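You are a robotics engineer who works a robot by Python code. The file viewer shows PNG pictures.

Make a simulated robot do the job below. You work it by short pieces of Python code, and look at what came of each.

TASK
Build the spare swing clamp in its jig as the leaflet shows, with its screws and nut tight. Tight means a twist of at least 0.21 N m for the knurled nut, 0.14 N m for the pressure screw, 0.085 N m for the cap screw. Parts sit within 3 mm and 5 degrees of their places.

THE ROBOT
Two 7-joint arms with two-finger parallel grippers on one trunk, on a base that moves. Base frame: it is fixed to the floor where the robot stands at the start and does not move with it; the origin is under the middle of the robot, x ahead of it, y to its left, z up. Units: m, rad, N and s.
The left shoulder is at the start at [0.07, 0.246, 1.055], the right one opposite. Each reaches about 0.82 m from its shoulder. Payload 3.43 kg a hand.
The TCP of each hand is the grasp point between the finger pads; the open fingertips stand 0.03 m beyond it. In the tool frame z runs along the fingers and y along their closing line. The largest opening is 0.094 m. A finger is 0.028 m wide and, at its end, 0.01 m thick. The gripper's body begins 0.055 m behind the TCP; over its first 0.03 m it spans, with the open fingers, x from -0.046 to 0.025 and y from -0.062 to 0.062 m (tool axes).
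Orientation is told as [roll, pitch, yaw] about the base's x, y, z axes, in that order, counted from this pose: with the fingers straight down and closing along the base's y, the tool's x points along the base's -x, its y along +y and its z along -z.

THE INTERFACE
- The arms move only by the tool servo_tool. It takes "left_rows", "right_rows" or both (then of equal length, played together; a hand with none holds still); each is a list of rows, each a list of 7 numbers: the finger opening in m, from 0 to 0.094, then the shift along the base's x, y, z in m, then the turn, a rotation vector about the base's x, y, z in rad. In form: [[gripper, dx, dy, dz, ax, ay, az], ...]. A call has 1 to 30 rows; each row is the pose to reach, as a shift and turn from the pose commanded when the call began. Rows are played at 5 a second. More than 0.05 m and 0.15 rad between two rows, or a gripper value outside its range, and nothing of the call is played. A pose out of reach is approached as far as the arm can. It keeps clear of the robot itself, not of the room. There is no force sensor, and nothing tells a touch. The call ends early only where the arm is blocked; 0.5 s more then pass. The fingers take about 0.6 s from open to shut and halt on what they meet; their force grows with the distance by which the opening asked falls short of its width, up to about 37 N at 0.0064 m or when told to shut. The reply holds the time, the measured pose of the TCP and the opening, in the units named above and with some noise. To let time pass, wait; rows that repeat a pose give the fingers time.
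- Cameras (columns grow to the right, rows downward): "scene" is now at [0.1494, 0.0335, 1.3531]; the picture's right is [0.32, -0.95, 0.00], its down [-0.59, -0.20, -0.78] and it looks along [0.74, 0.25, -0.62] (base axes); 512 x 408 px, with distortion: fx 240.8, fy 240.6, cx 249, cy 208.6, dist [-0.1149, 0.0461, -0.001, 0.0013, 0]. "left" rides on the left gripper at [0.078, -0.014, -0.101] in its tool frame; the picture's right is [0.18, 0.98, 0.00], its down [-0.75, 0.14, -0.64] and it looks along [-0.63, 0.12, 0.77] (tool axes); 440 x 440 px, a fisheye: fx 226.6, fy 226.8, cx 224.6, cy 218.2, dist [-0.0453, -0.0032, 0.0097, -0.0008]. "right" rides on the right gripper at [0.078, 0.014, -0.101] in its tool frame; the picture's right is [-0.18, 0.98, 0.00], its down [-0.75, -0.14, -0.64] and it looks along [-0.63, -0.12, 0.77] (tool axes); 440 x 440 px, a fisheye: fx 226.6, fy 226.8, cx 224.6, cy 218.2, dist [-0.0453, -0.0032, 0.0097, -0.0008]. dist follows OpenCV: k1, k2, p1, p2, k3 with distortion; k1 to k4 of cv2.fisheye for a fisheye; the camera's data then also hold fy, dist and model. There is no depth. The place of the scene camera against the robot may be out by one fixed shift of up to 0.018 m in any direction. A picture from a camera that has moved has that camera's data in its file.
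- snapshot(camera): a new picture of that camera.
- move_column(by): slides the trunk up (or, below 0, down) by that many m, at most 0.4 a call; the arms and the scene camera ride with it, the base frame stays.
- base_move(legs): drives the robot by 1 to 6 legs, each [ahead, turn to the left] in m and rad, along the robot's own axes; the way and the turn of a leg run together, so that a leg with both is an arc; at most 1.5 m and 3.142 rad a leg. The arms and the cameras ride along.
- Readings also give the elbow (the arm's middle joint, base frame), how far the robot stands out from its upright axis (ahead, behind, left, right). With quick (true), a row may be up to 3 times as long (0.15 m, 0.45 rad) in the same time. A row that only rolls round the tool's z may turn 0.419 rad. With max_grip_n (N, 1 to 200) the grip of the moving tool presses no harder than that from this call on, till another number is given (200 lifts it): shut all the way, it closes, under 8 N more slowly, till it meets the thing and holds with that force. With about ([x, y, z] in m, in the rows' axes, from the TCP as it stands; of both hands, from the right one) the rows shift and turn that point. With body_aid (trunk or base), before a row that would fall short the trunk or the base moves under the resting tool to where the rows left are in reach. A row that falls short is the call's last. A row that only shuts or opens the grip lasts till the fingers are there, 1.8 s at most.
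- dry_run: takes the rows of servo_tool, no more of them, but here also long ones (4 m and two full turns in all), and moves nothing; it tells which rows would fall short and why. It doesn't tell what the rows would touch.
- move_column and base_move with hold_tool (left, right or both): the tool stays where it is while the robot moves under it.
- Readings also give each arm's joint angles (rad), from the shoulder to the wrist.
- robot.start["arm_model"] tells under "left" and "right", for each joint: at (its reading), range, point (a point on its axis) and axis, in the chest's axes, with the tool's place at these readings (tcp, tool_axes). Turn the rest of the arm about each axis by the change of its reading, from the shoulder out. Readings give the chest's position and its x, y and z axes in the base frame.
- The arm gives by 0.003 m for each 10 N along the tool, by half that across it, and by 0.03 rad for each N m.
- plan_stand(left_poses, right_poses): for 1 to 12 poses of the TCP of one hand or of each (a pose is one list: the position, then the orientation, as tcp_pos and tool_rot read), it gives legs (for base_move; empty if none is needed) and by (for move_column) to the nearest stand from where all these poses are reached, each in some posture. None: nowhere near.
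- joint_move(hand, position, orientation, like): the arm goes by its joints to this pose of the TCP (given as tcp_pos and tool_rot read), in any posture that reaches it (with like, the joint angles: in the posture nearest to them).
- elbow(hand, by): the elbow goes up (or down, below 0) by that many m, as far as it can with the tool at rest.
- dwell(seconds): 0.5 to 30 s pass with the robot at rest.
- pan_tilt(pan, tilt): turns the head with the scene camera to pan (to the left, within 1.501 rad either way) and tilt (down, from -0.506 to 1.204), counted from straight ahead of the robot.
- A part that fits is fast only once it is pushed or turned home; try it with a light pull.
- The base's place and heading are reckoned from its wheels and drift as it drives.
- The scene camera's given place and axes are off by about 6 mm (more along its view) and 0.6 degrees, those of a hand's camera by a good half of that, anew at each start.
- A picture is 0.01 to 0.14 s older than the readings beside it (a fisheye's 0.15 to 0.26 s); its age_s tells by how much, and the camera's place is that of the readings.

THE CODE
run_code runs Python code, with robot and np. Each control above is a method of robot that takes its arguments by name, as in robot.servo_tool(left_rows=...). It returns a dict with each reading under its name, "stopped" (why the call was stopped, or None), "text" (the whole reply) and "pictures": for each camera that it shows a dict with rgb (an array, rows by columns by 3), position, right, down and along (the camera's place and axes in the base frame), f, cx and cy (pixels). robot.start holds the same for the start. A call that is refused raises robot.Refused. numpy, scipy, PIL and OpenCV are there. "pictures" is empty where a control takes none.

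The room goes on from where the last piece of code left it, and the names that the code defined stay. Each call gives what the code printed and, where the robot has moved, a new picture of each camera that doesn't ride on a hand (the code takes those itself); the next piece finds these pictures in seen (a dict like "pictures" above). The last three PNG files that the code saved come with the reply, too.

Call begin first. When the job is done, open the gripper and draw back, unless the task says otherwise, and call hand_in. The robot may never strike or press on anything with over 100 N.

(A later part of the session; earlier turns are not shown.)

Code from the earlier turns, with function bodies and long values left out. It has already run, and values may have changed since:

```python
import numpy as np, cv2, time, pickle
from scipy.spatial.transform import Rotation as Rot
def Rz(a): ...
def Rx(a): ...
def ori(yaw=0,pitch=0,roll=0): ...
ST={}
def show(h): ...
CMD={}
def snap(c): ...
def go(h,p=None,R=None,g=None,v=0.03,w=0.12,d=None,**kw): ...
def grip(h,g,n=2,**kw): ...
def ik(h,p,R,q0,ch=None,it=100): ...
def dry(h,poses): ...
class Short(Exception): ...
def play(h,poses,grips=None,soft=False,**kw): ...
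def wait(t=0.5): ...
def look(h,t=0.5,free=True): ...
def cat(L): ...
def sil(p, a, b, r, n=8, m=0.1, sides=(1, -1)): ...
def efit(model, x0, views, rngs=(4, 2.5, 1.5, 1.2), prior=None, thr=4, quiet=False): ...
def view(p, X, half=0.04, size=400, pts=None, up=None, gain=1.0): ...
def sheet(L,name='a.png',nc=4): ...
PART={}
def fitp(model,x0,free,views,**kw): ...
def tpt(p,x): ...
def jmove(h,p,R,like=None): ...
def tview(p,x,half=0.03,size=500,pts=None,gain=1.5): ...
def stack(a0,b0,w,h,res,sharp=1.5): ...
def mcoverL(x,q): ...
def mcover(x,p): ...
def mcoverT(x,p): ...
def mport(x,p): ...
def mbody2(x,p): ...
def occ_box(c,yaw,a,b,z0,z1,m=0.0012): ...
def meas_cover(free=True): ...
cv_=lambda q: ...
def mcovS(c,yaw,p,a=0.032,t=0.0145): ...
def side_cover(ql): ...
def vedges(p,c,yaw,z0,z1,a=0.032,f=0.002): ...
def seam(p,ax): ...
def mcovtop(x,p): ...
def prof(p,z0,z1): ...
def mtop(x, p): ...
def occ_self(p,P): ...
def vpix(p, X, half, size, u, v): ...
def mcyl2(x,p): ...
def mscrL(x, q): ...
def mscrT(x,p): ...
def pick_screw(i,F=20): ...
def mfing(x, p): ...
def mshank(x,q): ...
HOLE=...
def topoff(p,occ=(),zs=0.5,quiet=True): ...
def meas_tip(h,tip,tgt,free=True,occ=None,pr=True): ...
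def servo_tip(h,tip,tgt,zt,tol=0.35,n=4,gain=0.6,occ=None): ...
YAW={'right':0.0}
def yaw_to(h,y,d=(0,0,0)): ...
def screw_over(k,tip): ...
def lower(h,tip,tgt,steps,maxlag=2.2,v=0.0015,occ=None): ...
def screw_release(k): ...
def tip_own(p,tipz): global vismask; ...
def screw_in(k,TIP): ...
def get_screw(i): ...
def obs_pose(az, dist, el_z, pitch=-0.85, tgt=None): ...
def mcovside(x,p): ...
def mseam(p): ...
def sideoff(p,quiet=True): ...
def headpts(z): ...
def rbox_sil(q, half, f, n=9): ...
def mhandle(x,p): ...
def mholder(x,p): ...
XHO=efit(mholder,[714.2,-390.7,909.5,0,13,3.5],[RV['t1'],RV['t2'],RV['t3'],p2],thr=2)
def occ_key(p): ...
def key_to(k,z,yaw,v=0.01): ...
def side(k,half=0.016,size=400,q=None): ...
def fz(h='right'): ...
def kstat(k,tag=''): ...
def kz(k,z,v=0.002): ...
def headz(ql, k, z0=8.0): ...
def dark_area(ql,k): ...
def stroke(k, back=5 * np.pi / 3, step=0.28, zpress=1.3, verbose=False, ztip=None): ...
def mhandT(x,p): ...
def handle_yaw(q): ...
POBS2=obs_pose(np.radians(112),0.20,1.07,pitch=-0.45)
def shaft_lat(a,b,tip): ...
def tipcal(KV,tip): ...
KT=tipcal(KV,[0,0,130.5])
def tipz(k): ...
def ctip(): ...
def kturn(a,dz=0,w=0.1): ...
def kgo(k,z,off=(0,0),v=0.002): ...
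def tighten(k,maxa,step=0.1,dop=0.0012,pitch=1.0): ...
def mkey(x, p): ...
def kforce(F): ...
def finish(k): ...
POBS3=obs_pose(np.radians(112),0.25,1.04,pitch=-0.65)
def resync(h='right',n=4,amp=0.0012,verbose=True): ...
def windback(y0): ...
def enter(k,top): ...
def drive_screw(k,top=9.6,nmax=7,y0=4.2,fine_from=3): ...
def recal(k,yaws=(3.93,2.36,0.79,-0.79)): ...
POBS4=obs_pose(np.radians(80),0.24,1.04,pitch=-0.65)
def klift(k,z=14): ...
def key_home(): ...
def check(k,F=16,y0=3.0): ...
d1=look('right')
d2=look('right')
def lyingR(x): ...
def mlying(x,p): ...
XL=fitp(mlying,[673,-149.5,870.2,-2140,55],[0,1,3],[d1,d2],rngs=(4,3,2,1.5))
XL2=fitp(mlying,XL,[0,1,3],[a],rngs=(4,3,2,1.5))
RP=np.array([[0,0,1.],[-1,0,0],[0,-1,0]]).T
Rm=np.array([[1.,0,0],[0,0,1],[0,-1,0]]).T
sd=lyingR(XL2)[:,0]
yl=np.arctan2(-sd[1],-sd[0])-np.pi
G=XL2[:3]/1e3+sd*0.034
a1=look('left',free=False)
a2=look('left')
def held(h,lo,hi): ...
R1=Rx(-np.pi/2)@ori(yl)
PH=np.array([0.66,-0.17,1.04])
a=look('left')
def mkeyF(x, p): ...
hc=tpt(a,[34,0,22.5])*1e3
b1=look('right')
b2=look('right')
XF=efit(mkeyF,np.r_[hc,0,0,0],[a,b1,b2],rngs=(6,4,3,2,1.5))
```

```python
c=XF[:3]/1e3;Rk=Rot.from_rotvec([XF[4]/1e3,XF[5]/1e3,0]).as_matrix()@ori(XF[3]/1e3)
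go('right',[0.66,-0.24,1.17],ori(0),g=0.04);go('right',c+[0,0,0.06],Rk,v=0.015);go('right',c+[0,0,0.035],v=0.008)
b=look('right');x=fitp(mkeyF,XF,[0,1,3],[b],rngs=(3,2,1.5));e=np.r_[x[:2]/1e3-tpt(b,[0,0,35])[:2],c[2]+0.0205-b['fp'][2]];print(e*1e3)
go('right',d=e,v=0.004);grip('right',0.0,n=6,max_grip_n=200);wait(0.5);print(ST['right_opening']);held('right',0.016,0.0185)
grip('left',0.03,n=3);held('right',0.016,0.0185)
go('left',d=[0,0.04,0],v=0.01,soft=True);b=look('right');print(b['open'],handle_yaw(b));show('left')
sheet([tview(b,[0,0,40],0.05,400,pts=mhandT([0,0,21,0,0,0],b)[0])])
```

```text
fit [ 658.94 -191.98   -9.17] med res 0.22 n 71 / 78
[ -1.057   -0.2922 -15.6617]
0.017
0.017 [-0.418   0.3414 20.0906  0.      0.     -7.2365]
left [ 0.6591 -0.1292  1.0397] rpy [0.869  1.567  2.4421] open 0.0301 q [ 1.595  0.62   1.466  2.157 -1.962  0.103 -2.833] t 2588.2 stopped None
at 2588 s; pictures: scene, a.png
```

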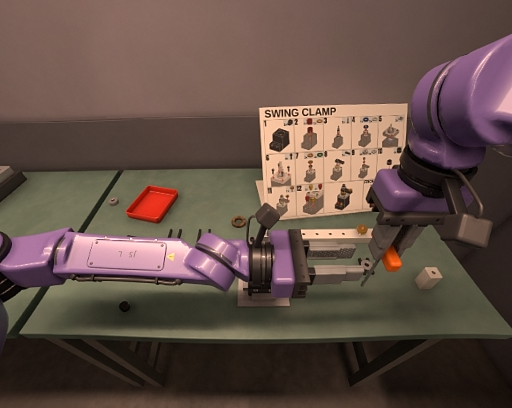

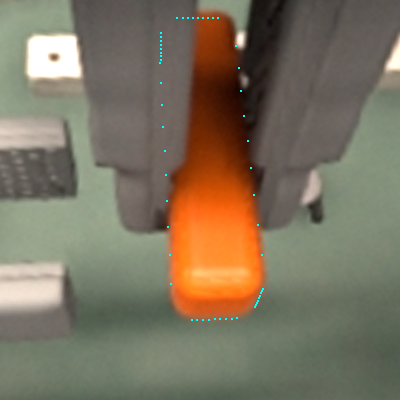

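```python
YAW['right']=0.0
go('right',[0.70,-0.3,1.10],ori(0),v=0.02);held('right',0.016,0.0185)
print(dry('left',[([0.66,-0.1,1.16],RP),([0.70,0.1,1.2],RP)]))
go('left',[0.66,-0.1,1.16],v=0.02);go('left',[0.70,0.1,1.2],v=0.02);show('left')
tp,tR=np.array([0.72,0.26,1.18]),ori(-1.0,-0.3)
q,ok=ik('left',tp,tR,[2.38,1.1,1.28,2.0,-0.46,-1.8,0.5]);print(q,ok)
jmove('left',tp,tR,like=q);show('left');held('right',0.016,0.0185);show('right')
```

```text
every row is in reach
left [0.6996 0.1004 1.2014] rpy [0.928  1.569  2.4981] open 0.0301 q [ 2.806  1.107  0.627  2.105 -2.878  0.953 -1.847] t 2594.7 stopped None
[ 2.5541  1.0792  1.2795  1.7696 -0.1511 -2.1797  0.5547] True
left [0.7218 0.2594 1.18  ] rpy [ 0.001  -0.302  -1.0019] open 0.0301 q [ 2.635  1.063  1.178  1.765 -0.15  -2.131  0.497] t 2598.7 stopped None
right [ 0.7005 -0.3001  1.0991] rpy [ 0.001  -0.004   0.0051] open 0.0169 q [ 2.623  1.141  1.044  1.922 -0.162 -2.349  1.613] t 2598.7 stopped None
at 2599 s; pictures: scene
```

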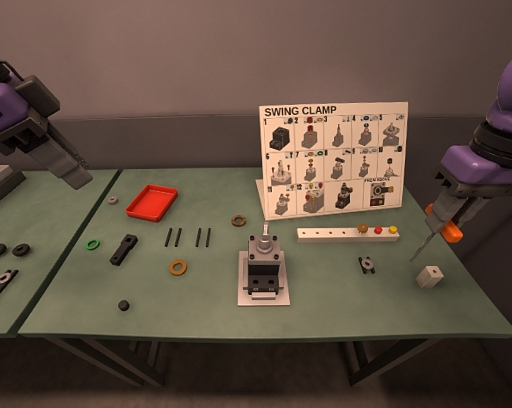

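```python
_play0=play
GUARD={}
def play(h,poses,grips=None,soft=False,**kw):
    r=_play0(h,poses,grips,soft,**kw)
    for g,(lo,hi) in GUARD.items():
        if not lo<ST[g+'_opening']<hi: print('GUARD',g,ST[g+'_opening']);raise Short()
    return r
GUARD['right']=(0.0155,0.024)
grip('left',0.094,n=1);go('left',[0.72,0.15,1.07],POBS2[1]);go('left',*POBS2,v=0.015)
KT[:]=[0,0,130.3]
go('right',[0.70,-0.1,1.125],v=0.02);kgo('FR',40,v=0.015);kgo('FR',27,v=0.01)
ims=recal('FR',(-0.79,0,0.79,1.57,2.36,3.14,3.93));sheet(ims,nc=7)
```

```text
cmd offset [ 0.185  -0.0343  0.1368 -0.1788  1.2904  1.8897] sd [0.1898 0.3668 0.6104 3.4101 3.5031 2.1291]
lat [-0.6458 -0.9612 -0.4086 -1.108   0.1446  0.6199  1.3519] fit [-0.9587 -0.3598 -0.0633] res [-0.3955 -0.0529  0.6601 -0.4695  0.0128 -0.1643  0.4092]
KT [ -1.03  -0.39 130.3 ]
at 2626 s; pictures: scene, a.png
```

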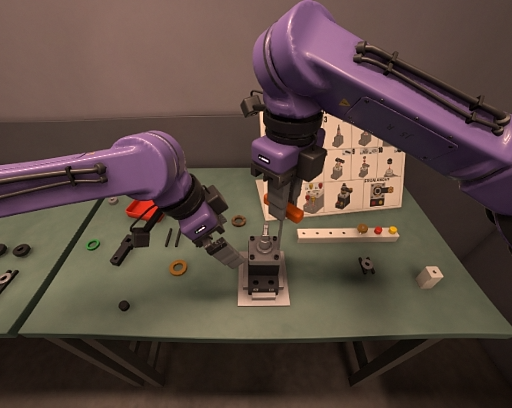

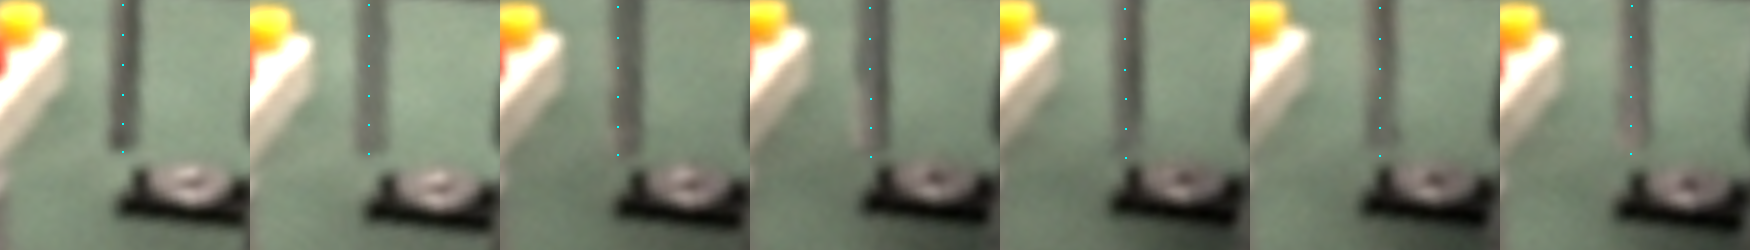

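```python
import inspect
print(PART)
ql=look('left');qr=look('right',free=False)
sheet([view(ql,[0.752,-0.02,0.96],0.06,600,gain=1.5),view(qr,[0.752,-0.02,0.96],0.06,600,gain=1.5)])
```

```text
{'brassR': array([ 677.4544, -265.966 ,  864.6928,  861.7591,   18.4962,   10.6169]), 'white': array([ 795.5415, -184.2294,  864.5513,  863.3499,   19.3518,   11.5355]), 'washer': array([ 764.5164, -269.706 ,  869.7949,  868.8448,   13.9382,    5.4889]), 'brassL': array([757.7516, 177.8783, 867.5041, 864.7099,  20.0225,  12.075 ]), 'blue': array([725.0633, 418.3705, 868.8632, 860.7192,  19.2184,  11.9945]), 'green': array([819.9996, 424.0144, 868.4428, 861.1258,  16.4888,  11.6276]), 'bronze': array([910.2802,  40.757 , 867.2837, 860.5172,  19.7252,  11.25  ]), 'black': array([658.1636, 274.3436, 872.2467, 861.4312,   9.7339]), 'spring': array([1124.9755,  386.7804,  879.4747,  861.    ,   16.8204,   11.    ]), 'rod': array([1111.6427,  196.9983,  861.    ,   18.4275,   15.6071,   10.9407,   65.862 ,    5.8573,   77.    ,    3.342 ,  109.0253,    0.    ]), 'cover': array([1056.1333,   97.6735,  861.    ,  270.045 ,   14.3234,   31.8208,   23.8409,    3.6519,   23.3728,   11.4908]), 'press': array([ 853.6198, -280.1311,  900.7759,  891.2896,   12.3476]), 'red': array([ 854.0666, -325.0408,  892.7971,  880.7456,    8.7034]), 'yellow': array([ 853.7407, -364.6844,  893.515 ,  880.9247,    8.4758])}
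at 2627 s; pictures: scene, a.png
```

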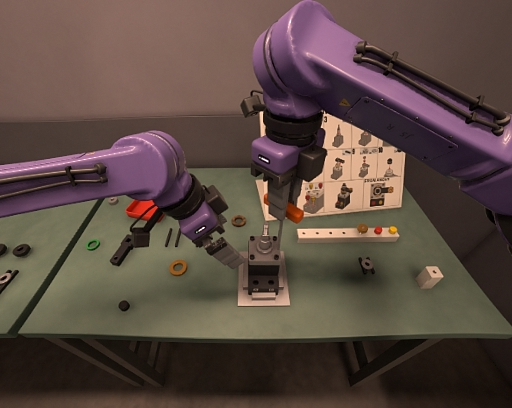

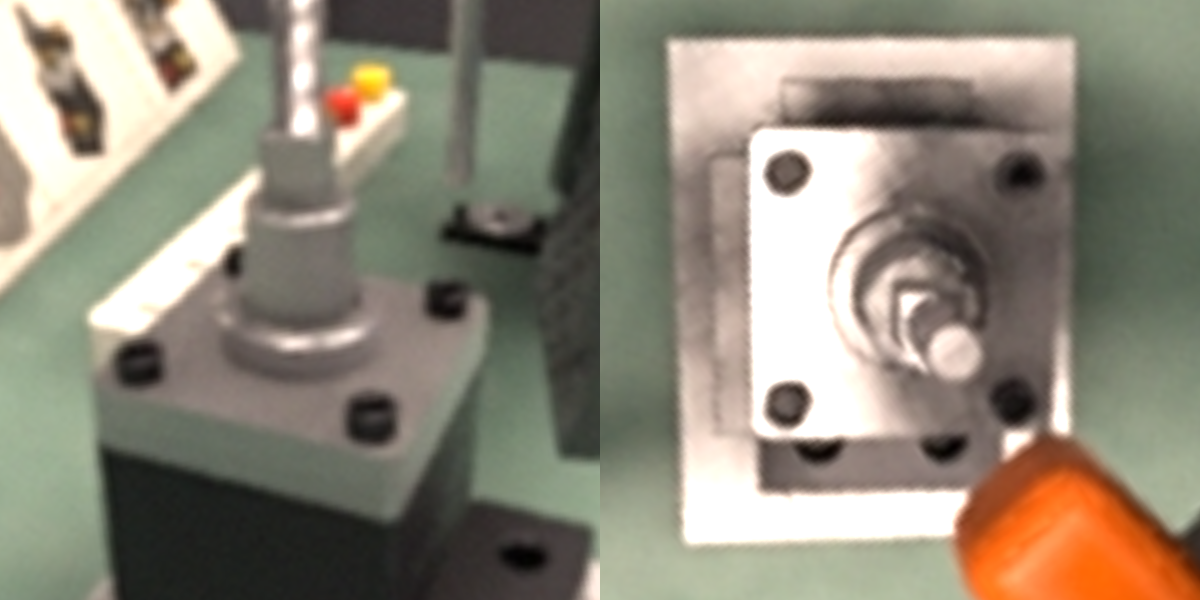

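```python
KT[1]=-0.2
def check(k,F=16,y0=3.0):
    kforce(200);kturn(y0-YAW['right'],w=0.2);kgo(k,9.1,v=0.003);kforce(25);z=enter(k,6.6)
    if z is None: kforce(200);return False
    kforce(F);wait(0.5);o0=ST['right_opening'];log=[]
    for i in range(50):
        kturn(-0.05);wait(0.5);log.append(round(ST['right_opening']*1e3,1))
        if ST['right_opening']>o0+0.002: break
    print(k,'turned %.2f'%((i+1)*0.05),log,'z %.1f'%tipz(k));lb=[]
    for j in range(10):
        if ST['right_opening']<o0+0.0004: break
        kturn(0.03);wait(0.5);lb.append(round(ST['right_opening']*1e3,1))
    kturn(0.04);print('back',lb);klift(k);return i<49
print(check('FR'))
im,ql=side('FR');a=look('right',free=False)
sheet([im,tview(a,[0,0,40],0.05,400,pts=mhandT([0,0,21,0,0,0],a)[0])])
```

```text
entered [4.4] z 3.4
FR turned 1.30 [17.2, 17.2, 17.2, 17.2, 17.2, 17.2, 17.2, 17.2, 17.3, 17.4, 17.4, 17.4, 17.4, 17.4, 17.4, 17.4, 17.4, 17.7, 17.7, 17.8, 17.8, 17.8, 17.6, 17.7, 18.4, 20.1] z 1.7
back [19.5, 18.5, 18.0, 17.1]
lift lag -0.2
True
at 2679 s; pictures: scene, a.png
```

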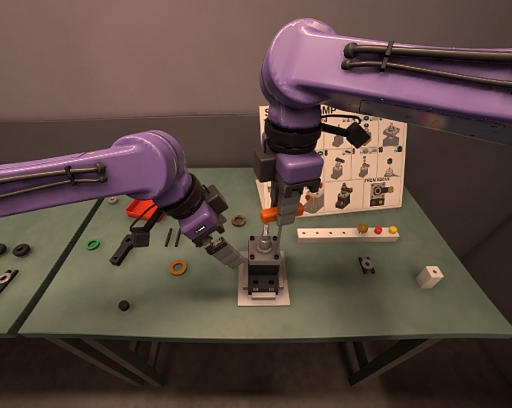

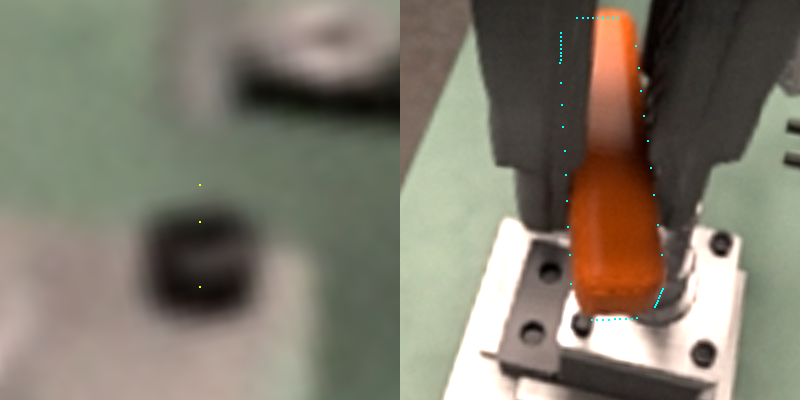

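```python
print(YAW)
print(check('FR',y0=YAW['right']));print(YAW)
im,ql=side('FR');a=look('right',free=False)
sheet([im,tview(a,[0,0,40],0.05,400,pts=mhandT([0,0,21,0,0,0],a)[0])])
```

```text
{'right': 1.8600000000000034}
entered [4.1] z 2.2
FR turned 0.15 [17.3, 18.2, 19.8] z 2.7
back [19.3, 18.1, 17.6]
lift lag -0.1
True
{'right': 1.8400000000000034}
at 2702 s; pictures: scene, a.png
```

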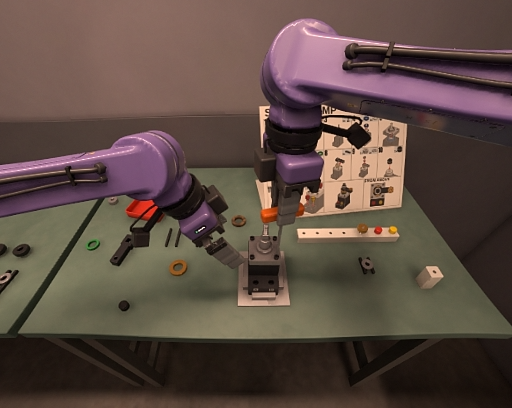

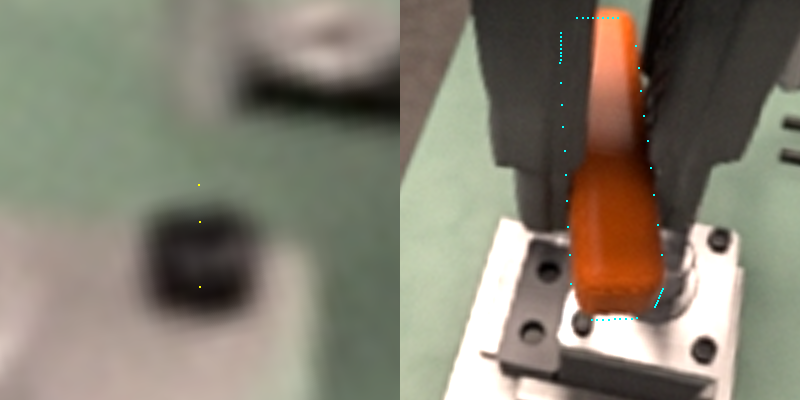

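```python
kgo('FR',27,v=0.004);ims=recal('FR')
kgo('BR',25,v=0.008);print(check('BR'));print(YAW)
a=look('right',free=False)
sheet(ims+[tview(a,[0,0,40],0.05,250,pts=mhandT([0,0,21,0,0,0],a)[0])],nc=5)
```

```text
cmd offset [ 0.5081  0.1326  0.2323 -0.0079  1.5121  4.7328] sd [0.22   0.8846 0.4737 3.8148 2.7187 2.7946]
lat [-0.4672 -0.1053  0.3793 -0.5522] fit [ 0.2447  0.4132 -0.1852] res [ 0.1416 -0.141   0.1396 -0.1401]
KT [ -0.76   0.24 130.3 ]
entered [4.7] z 4.4
BR turned 2.50 [17.2, 17.2, 17.2, 17.2, 17.2, 17.2, 17.2, 17.2, 17.2, 17.2, 17.2, 17.2, 17.2, 17.2, 17.2, 17.2, 17.2, 17.2, 17.2, 17.2, 17.2, 17.2, 17.2, 17.2, 17.2, 17.2, 17.2, 17.2, 17.2, 17.2, 17.2, 17.2, 17.2, 17.2, 17.2, 17.2, 17.2, 17.2, 17.2, 17.2, 17.2, 17.2, 17.2, 17.2, 17.2, 17.2, 17.2, 17.2, 17.2, 17.2] z 3.3
back []
lift lag -0.1
False
{'right': 0.5400000000000023}
at 2795 s; pictures: scene, a.png
```

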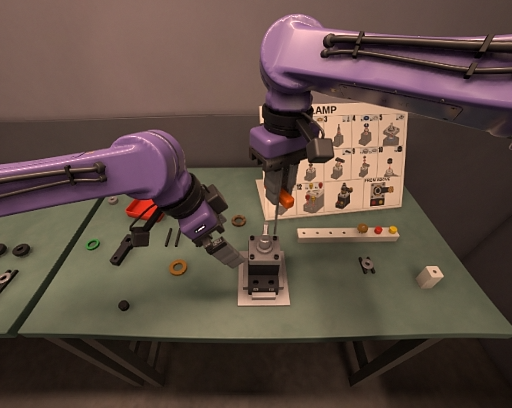

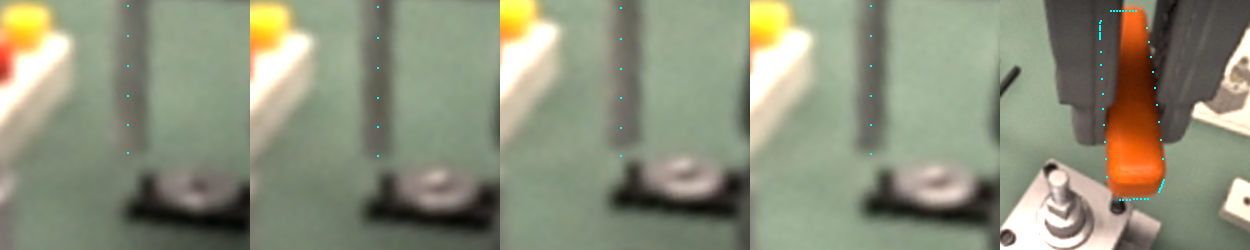

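```python
go('left',*POBS3);go('left',*POBS4)
kturn(3.0-YAW['right'],w=0.2);kgo('BR',9.1,v=0.003)
a=look('right',free=False);im0,ql=side('BR',q=a)
kforce(25);kgo('BR',4.0,v=0.0015);wait(0.5);a=look('right',free=False);im1,ql=side('BR',q=a);print(tipz('BR'))
kgo('BR',1.8,v=0.0015);wait(0.5);a=look('right',free=False);im2,ql=side('BR',q=a);print(tipz('BR'))
sheet([im0,im1,im2,view(a,HOLE['BR']+[0,0,0.006],0.016,400,gain=1.5)])
```

```text
8.557827519141199
8.602145985455337
at 2808 s; pictures: scene, a.png
```

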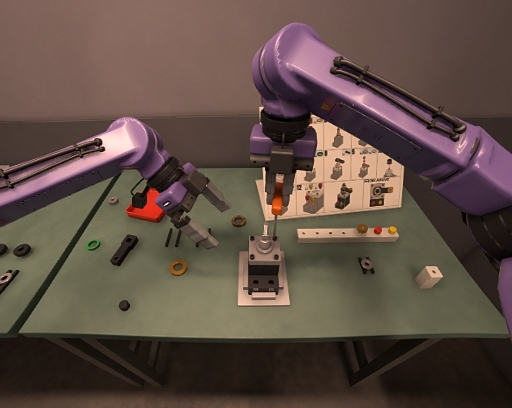

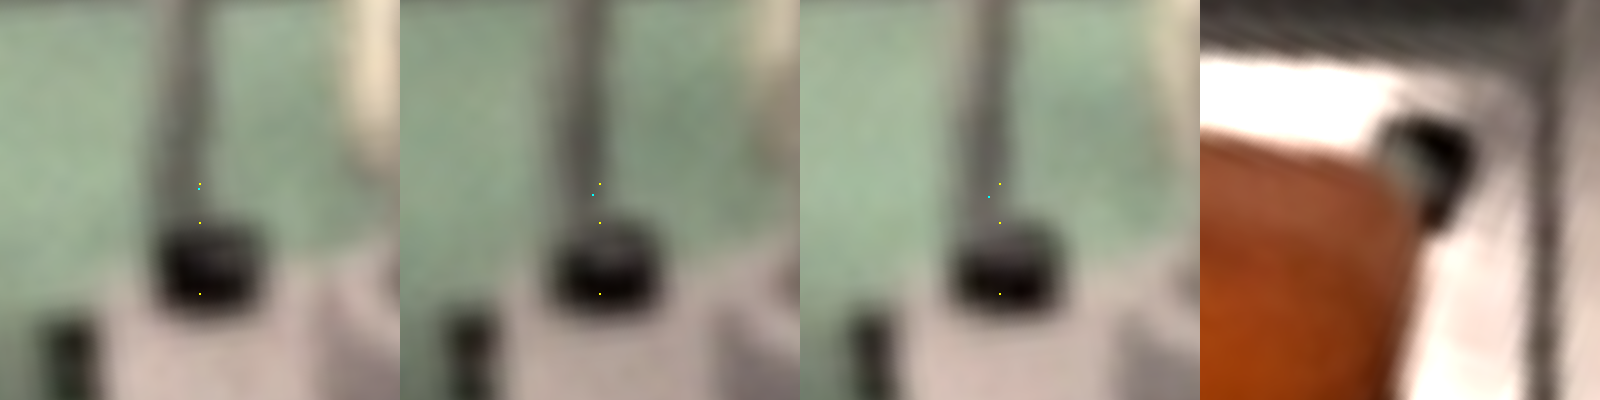

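```python
kgo('BR',8,v=0.003);kforce(200);kgo('BR',16,v=0.003)
a=look('right',free=False);print(a['open'],handle_yaw(a));ims=[]
for y in (3.0,1.43,-0.14):
    kturn(y-YAW['right'],w=0.2);a=look('right',free=False);b=sideoff(look('left'))
    ims.append(view(b,HOLE['BR']+[0,0,0.02],0.025,450,gain=1.6,pts=[((255,255,0),np.array([HOLE['BR']+[0,0,z/1e3] for z in(0,6)])),((0,255,255),np.array([tpt(a,[KT[0],KT[1],KT[2]-z]) for z in range(0,30,5)]))]))
sheet(ims+[tview(a,[0,0,40],0.05,450,pts=mhandT([0,0,21,0,0,0],a)[0])])
```

```text
0.0166 [-0.4848  0.0193 21.8565  0.      0.     30.8682]
at 2818 s; pictures: scene, a.png
```

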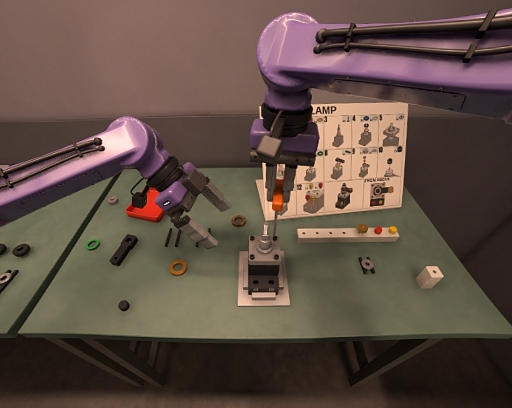

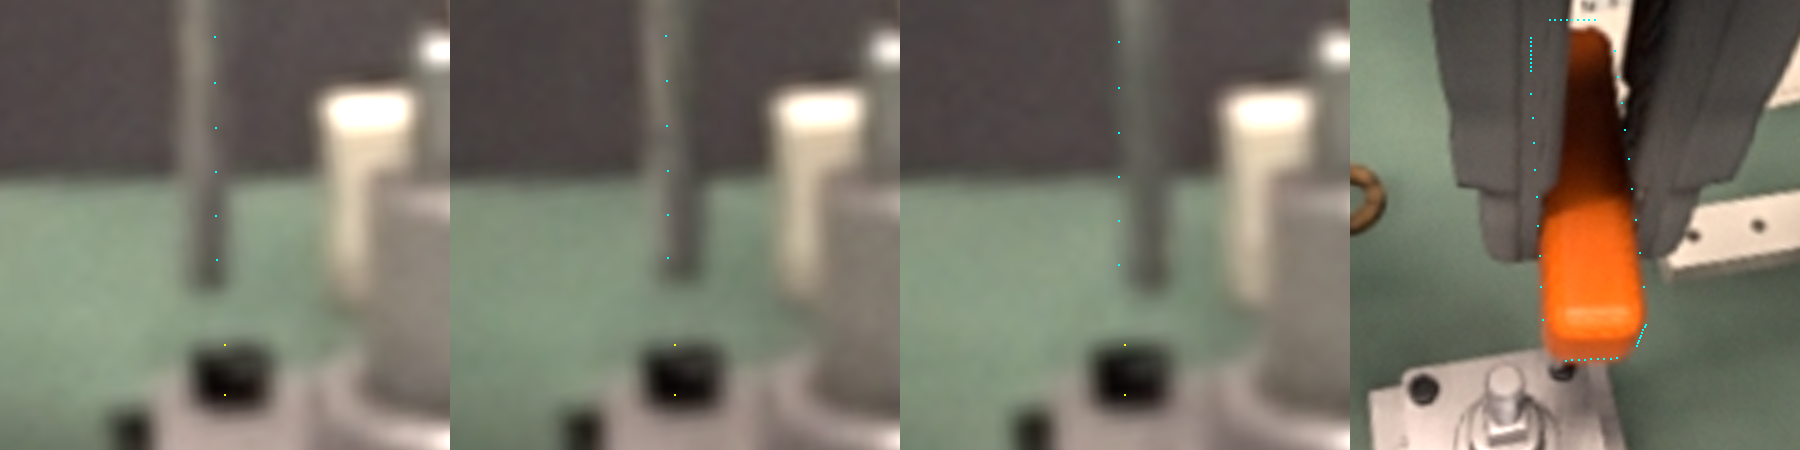

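```python
KT[:]=[1.4,0.2,132.8]
kgo('BR',25,v=0.004);kgo('FR',27,v=0.008);go('left',*POBS3);go('left',*POBS2)
ims=recal('FR');sheet(ims)
```

```text
cmd offset [ 1.2607  1.7379 -0.0923 -0.5887  1.0046  1.172 ] sd [0.1795 0.3924 0.3096 4.5472 3.3595 1.1988]
lat [ 0.4863  0.1041 -0.4264 -0.4286] fit [ 0.4648 -0.2536 -0.0652] res [ 0.0967 -0.0962  0.0968 -0.0973]
KT [  1.9   -0.07 132.8 ]
at 2837 s; pictures: scene, a.png
```

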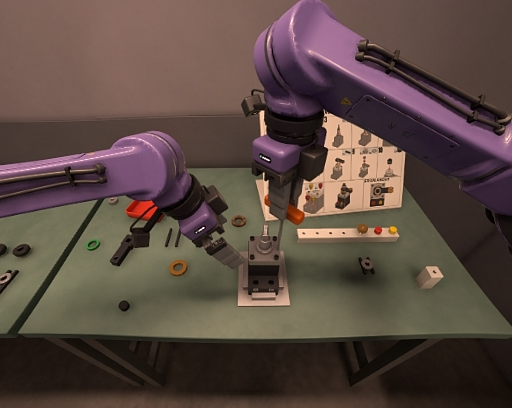

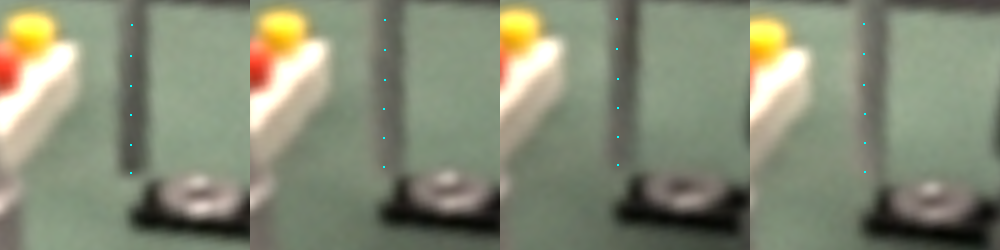

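```python
KT[2]=133.1
go('left',*POBS3);go('left',*POBS4)
kgo('BR',25,v=0.008);kturn(4.2-YAW['right'],w=0.2);kgo('BR',9.1,v=0.003)
a=look('right',free=False);im0,ql=side('BR',q=a)
z=enter('BR',6.3)
a=look('right',free=False);im1,ql=side('BR',q=a);print(z,handle_yaw(a))
sheet([im0,im1,view(a,HOLE['BR']+[0,0,0.006],0.016,400,gain=1.5)])
```

```text
entered [3.7] z 3.9
3.945030872940521 [-0.9469  0.1836 24.3884  0.      0.      2.4927]
at 2850 s; pictures: scene, a.png
```

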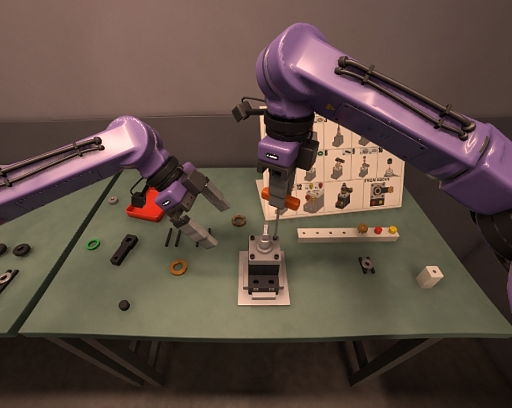

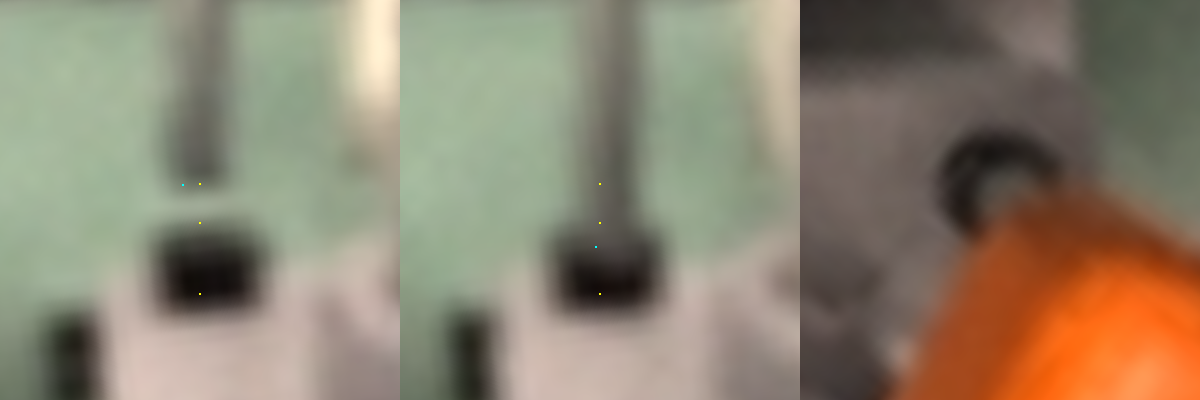

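```python
def creep(k,n=50,st=0.05,dop=0.002):
    wait(0.5);o0=ST['right_opening'];log=[]
    for i in range(n):
        kturn(-st);wait(0.5);log.append('%.1f/%.1f'%(ST['right_opening']*1e3,tipz(k)))
        if ST['right_opening']>o0+dop: break
    print(k,'turned %.2f'%((i+1)*st),' '.join(log));return ST['right_opening']>o0+dop,o0
def relax(k,o0):
    lb=[]
    for j in range(10):
        if ST['right_opening']<o0+0.0004: break
        kturn(0.03);wait(0.5);lb.append(round(ST['right_opening']*1e3,1))
    kturn(0.04);print('back',lb)
kforce(16);r,o0=creep('BR',50,0.07)
a=look('right',free=False);im1,ql=side('BR',q=a);print(r,handle_yaw(a),YAW)
sheet([im1,tview(a,[0,0,40],0.05,400,pts=mhandT([0,0,21,0,0,0],a)[0])])
```

```text
BR turned 0.77 17.0/2.6 17.0/2.0 17.0/1.9 17.0/2.0 17.0/2.0 17.4/2.1 17.5/1.6 17.9/1.3 18.0/1.6 17.8/1.4 19.8/1.0
True [  0.1508  -0.3112  22.581    0.       0.     -61.6044] {'right': 3.430000000000001}
at 2866 s; pictures: scene, a.png
```

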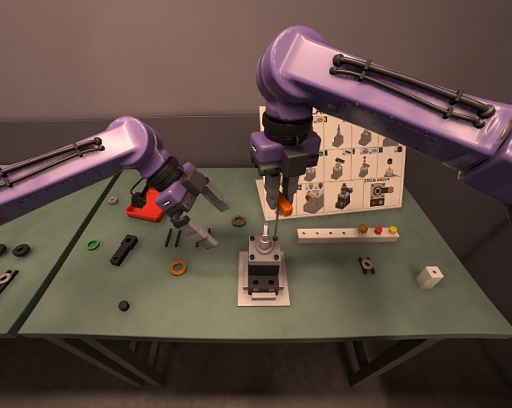

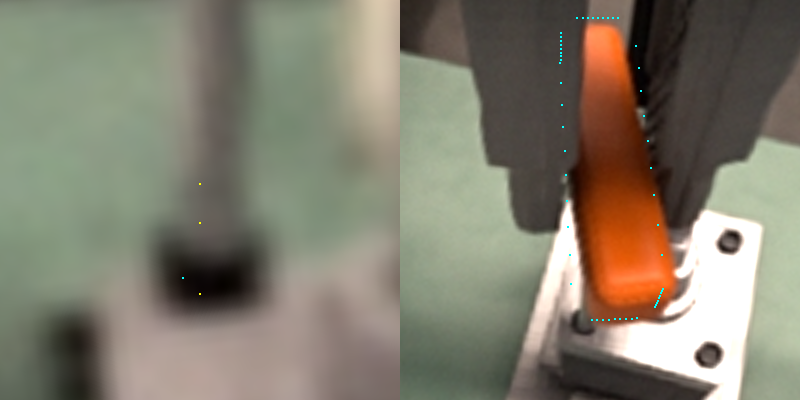

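```python
STALL={'FR':1.71,'BR':3.43}
relax('BR',o0);KT[2]=131.3;klift('BR');a=look('right',free=False);print(handle_yaw(a))
kgo('BR',25,v=0.004);kgo('FR',27,v=0.008);go('left',*POBS3);go('left',*POBS2)
ims=recal('FR');sheet(ims)
```

```text
back [19.2, 18.3, 17.6, 17.4]
lift lag -0.1
[ 1.2066  0.0274 21.5481  0.      0.     28.5636]
cmd offset [ 0.2845 -0.7232  0.0773  0.0532  1.4126  4.7435] sd [0.1063 0.1618 0.5205 4.6295 4.1443 2.6982]
lat [ 0.7319 -0.7106 -0.603   0.2975] fit [-0.3006 -0.7783 -0.0737] res [ 0.1416 -0.1406  0.1386 -0.1395]
KT [  1.58  -0.9  131.3 ]
at 2896 s; pictures: scene, a.png
```

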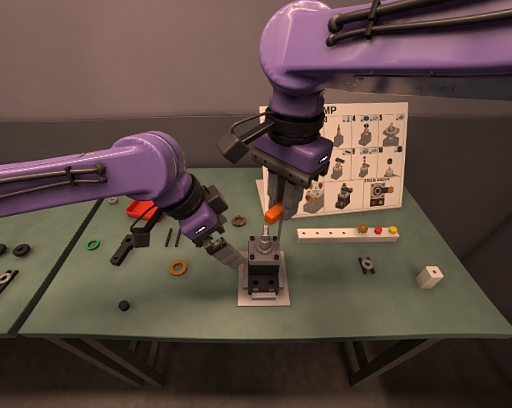

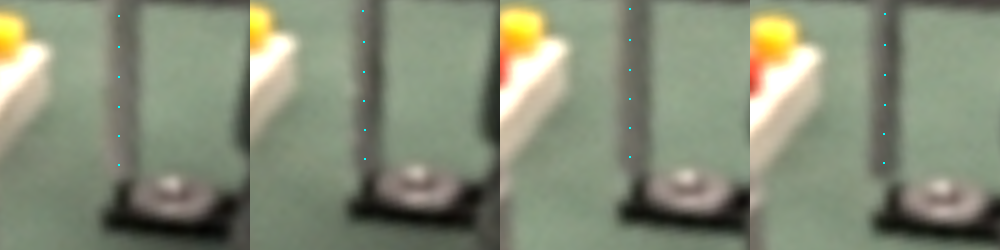

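```python
KT[1]=-0.5;KT[2]=133.1
go('left',*POBS3)
def check2(k,y0=4.0,F=16):
    kforce(200);kgo(k,25,v=0.008);kturn(y0-YAW['right'],w=0.2);kgo(k,9.1,v=0.003)
    a=look('right',free=False);im0,ql=side(k,q=a)
    z=enter(k,6.3)
    if z is None: sheet([im0]);return False
    a=look('right',free=False);im1,ql=side(k,q=a)
    kforce(F);r,o0=creep(k,40,0.07);y=YAW['right']
    a=look('right',free=False);im2,ql=side(k,q=a)
    if r: STALL[k]=y;relax(k,o0)
    klift(k);a=look('right',free=False);im3,ql=side(k,q=a);print(handle_yaw(a),'yaw',y)
    sheet([im0,im1,im2,im3]);kgo(k,25,v=0.004);return r
print(check2('FL'))
```

```text
entered [4.0] z 2.9
FL turned 0.70 17.4/2.0 17.5/2.4 17.3/2.5 17.1/2.6 17.5/2.4 17.4/2.4 17.7/2.3 18.2/1.7 18.9/1.8 19.3/2.6
back [18.1, 17.6, 17.4]
lift lag 0.1
[ -1.0088  -0.1869  24.5318   0.       0.     -34.3098] yaw 3.3000000000000016
True
at 2939 s; pictures: scene, a.png
```

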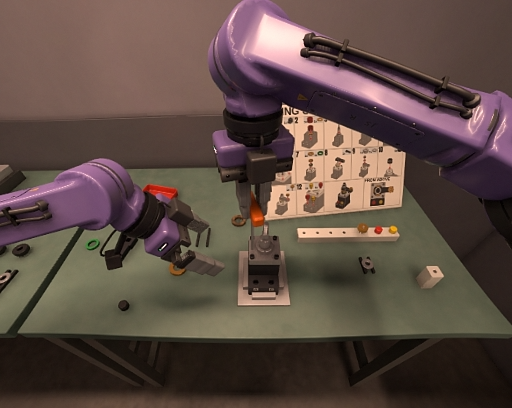

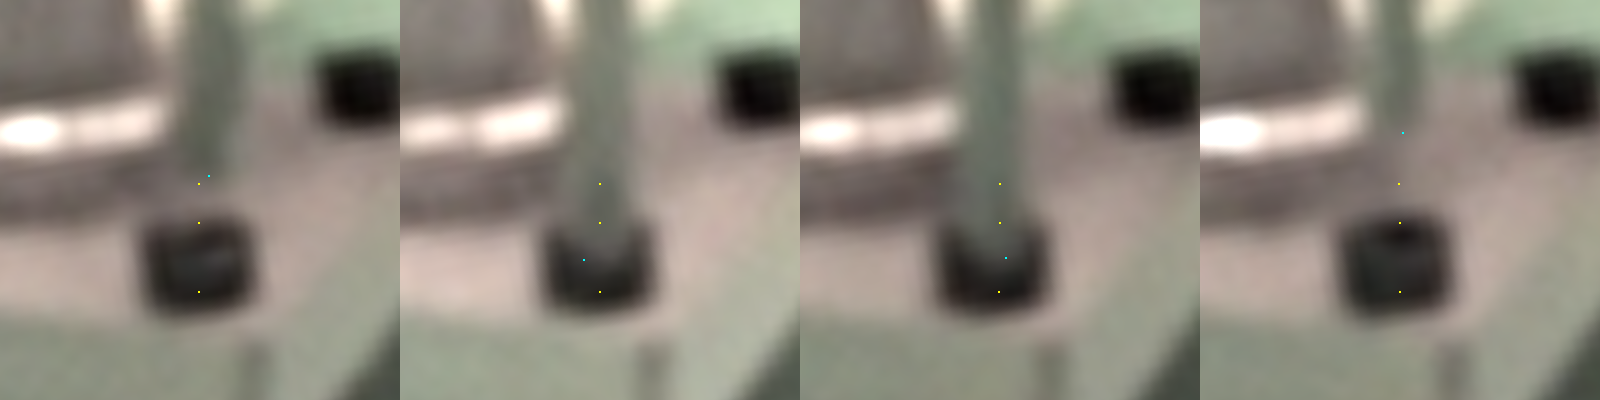

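```python
print(check2('BL'))
```

```text
entered [5.2, 3.9] z 3.8
BL turned 0.70 17.2/3.9 17.2/4.3 17.2/3.9 17.2/3.1 17.2/1.7 17.2/1.8 17.2/1.9 17.2/1.8 18.4/1.7 20.2/1.6
back [19.8, 18.9, 18.1, 17.4]
stuck, lag 3.5 LIFT PROBLEM 0.0169 0.34304905710524736 [ -1.3341  -0.324   25.9041   0.       0.     -32.6817]
Traceback (most recent call last):
  File "code157", line 1, in <module>
    print(check2('BL'))
          ~~~~~~^^^^^^
  File "code156", line 12, in check2
    klift(k);a=look('right',free=False);im3,ql=side(k,q=a);print(handle_yaw(a),'yaw',y)
    ~~~~~^^^
  File "code132", line 10, in klift
    if not ok: print('LIFT PROBLEM',a['open'],lag,x);sheet([tview(a,[0,0,40],0.05,400,pts=mhandT([0,0,21,0,0,0],a)[0])]);raise Short()
                                                                                                                         ^^^^^^^^^^^^^
Short
at 2980 s; pictures: scene, a.png
```

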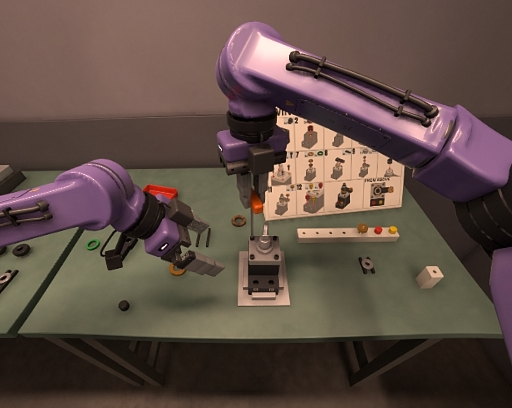

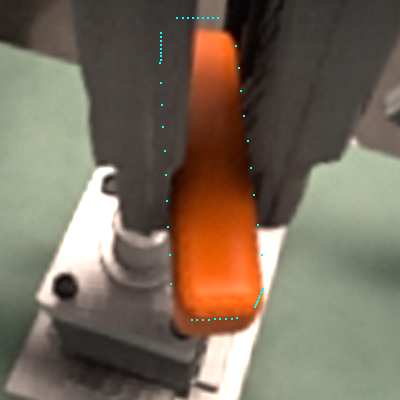

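```python
print(YAW,STALL,tipz('BL'))
kz('BL',2.5,0.0015);wait(0.5);print(tipz('BL'))
a=look('right',free=False);im0,ql=side('BL',q=a)
kforce(4);wait(0.5)
for i in range(4):
    go('right',d=[0,0,-0.0012],v=0.001);wait(0.5);print('%.1f/%.1f/%.1f'%(tipz('BL'),(fz()[2]-CMD['right'][0][2])*1e3,ST['right_opening']*1e3),end=' ')
kforce(16);wait(0.5)
a=look('right',free=False);im1,ql=side('BL',q=a);print(handle_yaw(a))
sheet([im0,im1,tview(a,[0,0,40],0.05,400,pts=mhandT([0,0,21,0,0,0],a)[0])])
```

```text
{'right': 3.520000000000001} {'FR': 1.71, 'BR': 3.43, 'FL': 3.3000000000000016, 'BL': 3.3000000000000016} 4.521195449680448
2.9547919683796806
1.0/-0.3/17.5 1.0/0.9/17.5 0.8/1.9/17.5 -1.3/1.0/17.7 [ 2.642   0.6496 19.1015  0.      0.      7.0981]
at 2991 s; pictures: scene, a.png
```

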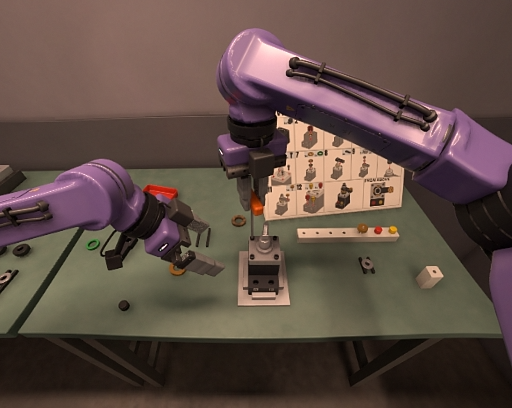

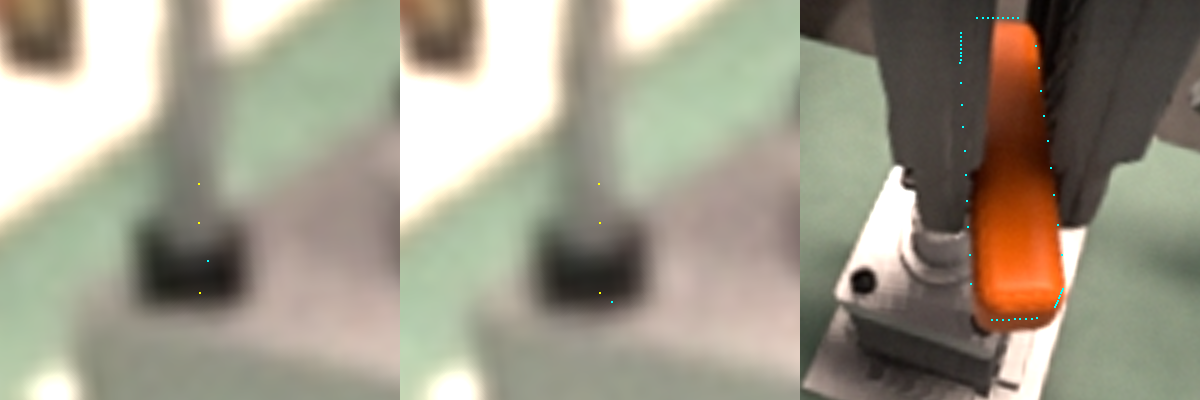

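```python
KT[2]=130.3
r,o0=creep('BL',20,0.05);print(r,YAW)
if r:
    STALL['BL']=YAW['right'];relax('BL',o0);kturn(0.03);klift('BL')
a=look('right',free=False);im1,ql=side('BL',q=a);print(handle_yaw(a))
sheet([im1,tview(a,[0,0,40],0.05,400,pts=mhandT([0,0,21,0,0,0],a)[0])])
```

```text
BL turned 0.20 17.2/1.5 17.3/1.7 18.1/1.4 19.7/1.7
True {'right': 3.3200000000000016}
back [19.1, 18.5, 18.1, 17.3]
lift lag -0.7
[ 2.2338  0.1825 18.4163  0.      0.     21.5842]
at 3010 s; pictures: scene, a.png
```

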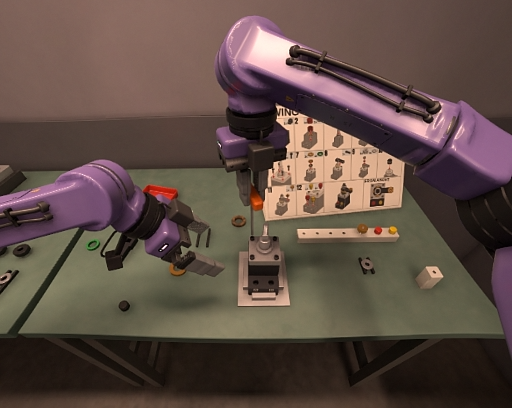

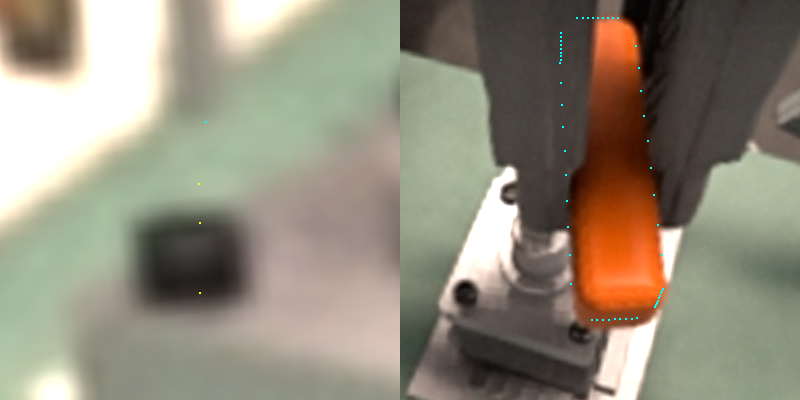

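```python
kgo('BL',25,v=0.004);kgo('FL',25,v=0.008);kgo('FR',27,v=0.008);go('left',*POBS2)
ims=recal('FR');sheet(ims,name='b.png')
print(check2('FR',y0=1.71+2*np.pi/3+0.18),STALL)
```

```text
cmd offset [-1.0492  1.4674 -0.1269 -1.0402  1.7901 -0.3553] sd [0.4459 0.2822 0.3106 5.2827 6.1471 2.1778]
lat [-1.2676 -0.6139  1.0707 -0.0983] fit [ 1.1309  0.3978 -0.2208] res [ 0.1243 -0.1234  0.1218 -0.1227]
KT [  2.79  -0.07 130.3 ]
entered [5.6, 5.1, 4.9] z 5.0
FR turned 2.31 17.2/4.8 17.2/4.9 17.2/5.0 17.2/4.8 17.2/5.0 17.2/4.9 17.2/4.6 17.2/4.6 17.2/5.0 17.2/4.7 17.2/5.1 17.2/5.0 17.2/5.0 17.2/5.1 17.2/5.0 17.2/3.5 17.2/3.5 17.2/3.3 17.2/3.3 17.2/4.5 17.2/2.8 17.2/3.8 17.2/3.7 17.2/4.2 17.2/3.2 17.2/3.2 17.2/0.6 17.2/-0.3 17.2/0.5 17.2/0.2 17.4/-0.0 18.9/0.6 20.7/0.8
back [20.4, 19.4, 18.3, 17.6, 17.1]
lift lag -0.3
[ 2.5499  0.642  19.3642  0.      0.      7.9084] yaw 1.6743951023931996
True {'FR': 1.6743951023931996, 'BR': 3.43, 'FL': 3.3000000000000016, 'BL': 3.3200000000000016}
at 3107 s; pictures: scene, b.png, a.png
```

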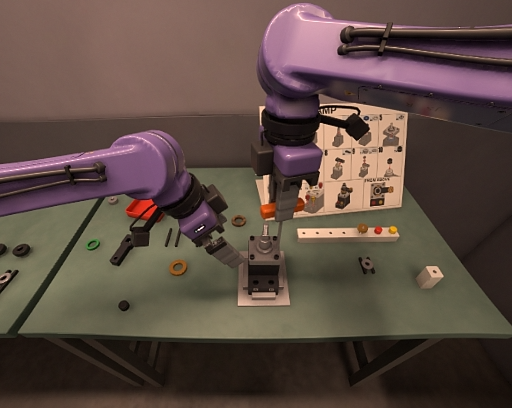

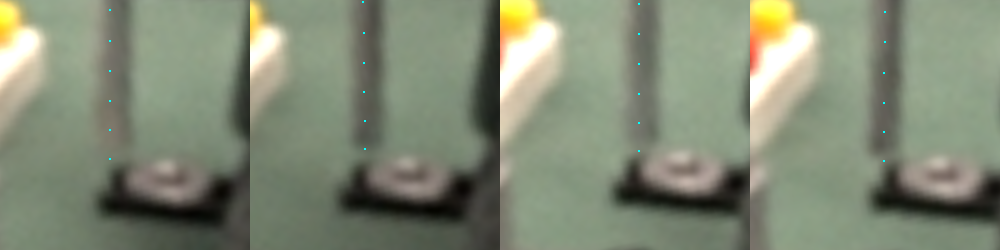

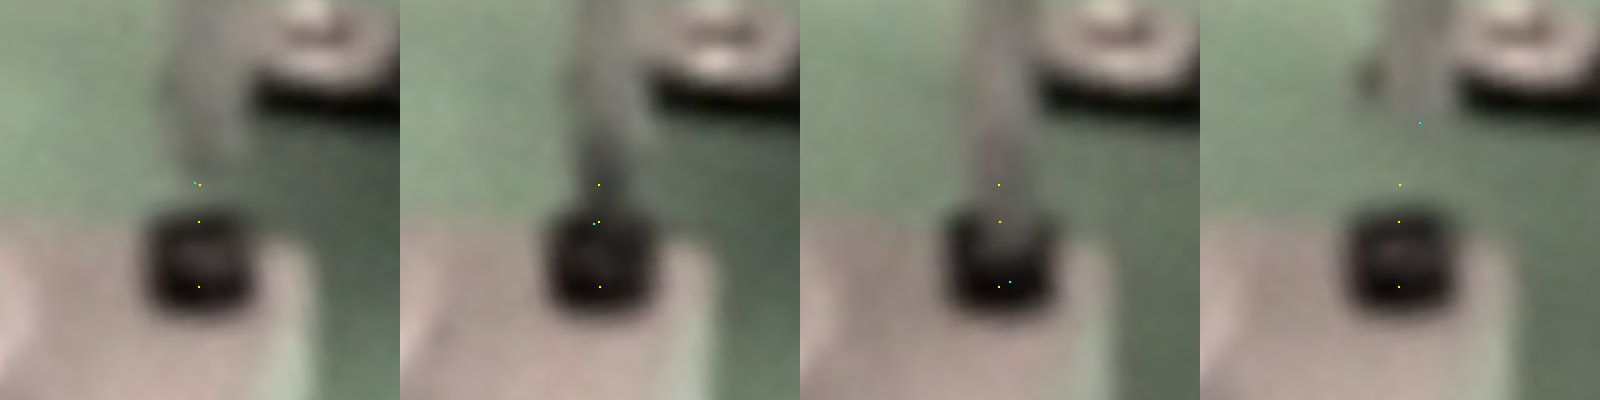

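```python
kgo('FR',27,v=0.004);ims=recal('FR');KT[2]=129.6
key_home()
a=look('right',free=False);print(a['open'],a['fp']*1e3)
sheet(ims+[view(a,np.array(XHO[:3])/1e3,0.04,250,gain=1.3),view(snap('scene'),np.array(XHO[:3])/1e3+[0,0,0.03],0.08,250)],nc=6)
```

```text
cmd offset [ 0.0158  0.2093 -0.0188  0.4839  2.0768 -0.1877] sd [0.5589 0.2154 0.385  6.543  5.4436 2.4372]
lat [ 0.3818  0.4475 -2.271  -1.1571] fit [-1.5531 -0.0171 -0.66  ] res [-0.2944  0.2939 -0.2884  0.289 ]
KT [  1.12  -0.09 130.3 ]
holder err [-1.2864  0.6518  4.9746]
z -2.5 lag 0.5 | z -6.8 lag 0.2 | z -16.3 lag 0.7 | z -28.0 lag 1.0 | z -39.7 lag -0.7 | 0.0171 [ 715.483  -389.748   998.6984]
at 3142 s; pictures: scene, a.png
```

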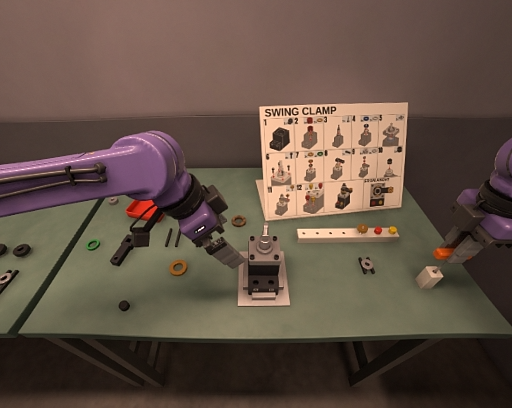

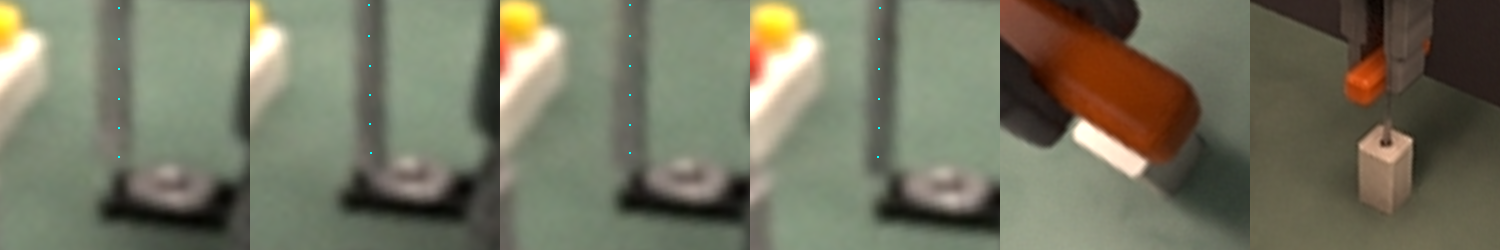

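```python
GUARD.clear();print((fz()-CMD['right'][0])*1e3)
grip('right',0.035,n=3,max_grip_n=200);wait(0.5)
go('right',d=[0,0,0.05],v=0.01);a=look('right')
go('right',[0.66,-0.33,1.10])
sheet([view(a,[0.7143,-0.3905,0.95],0.07,450,gain=1.3),view(snap('scene'),np.array(XHO[:3])/1e3+[0,0,0.03],0.08,450)])
```

```text
[0.2197 0.3419 2.736 ]
at 3148 s; pictures: scene, a.png
```

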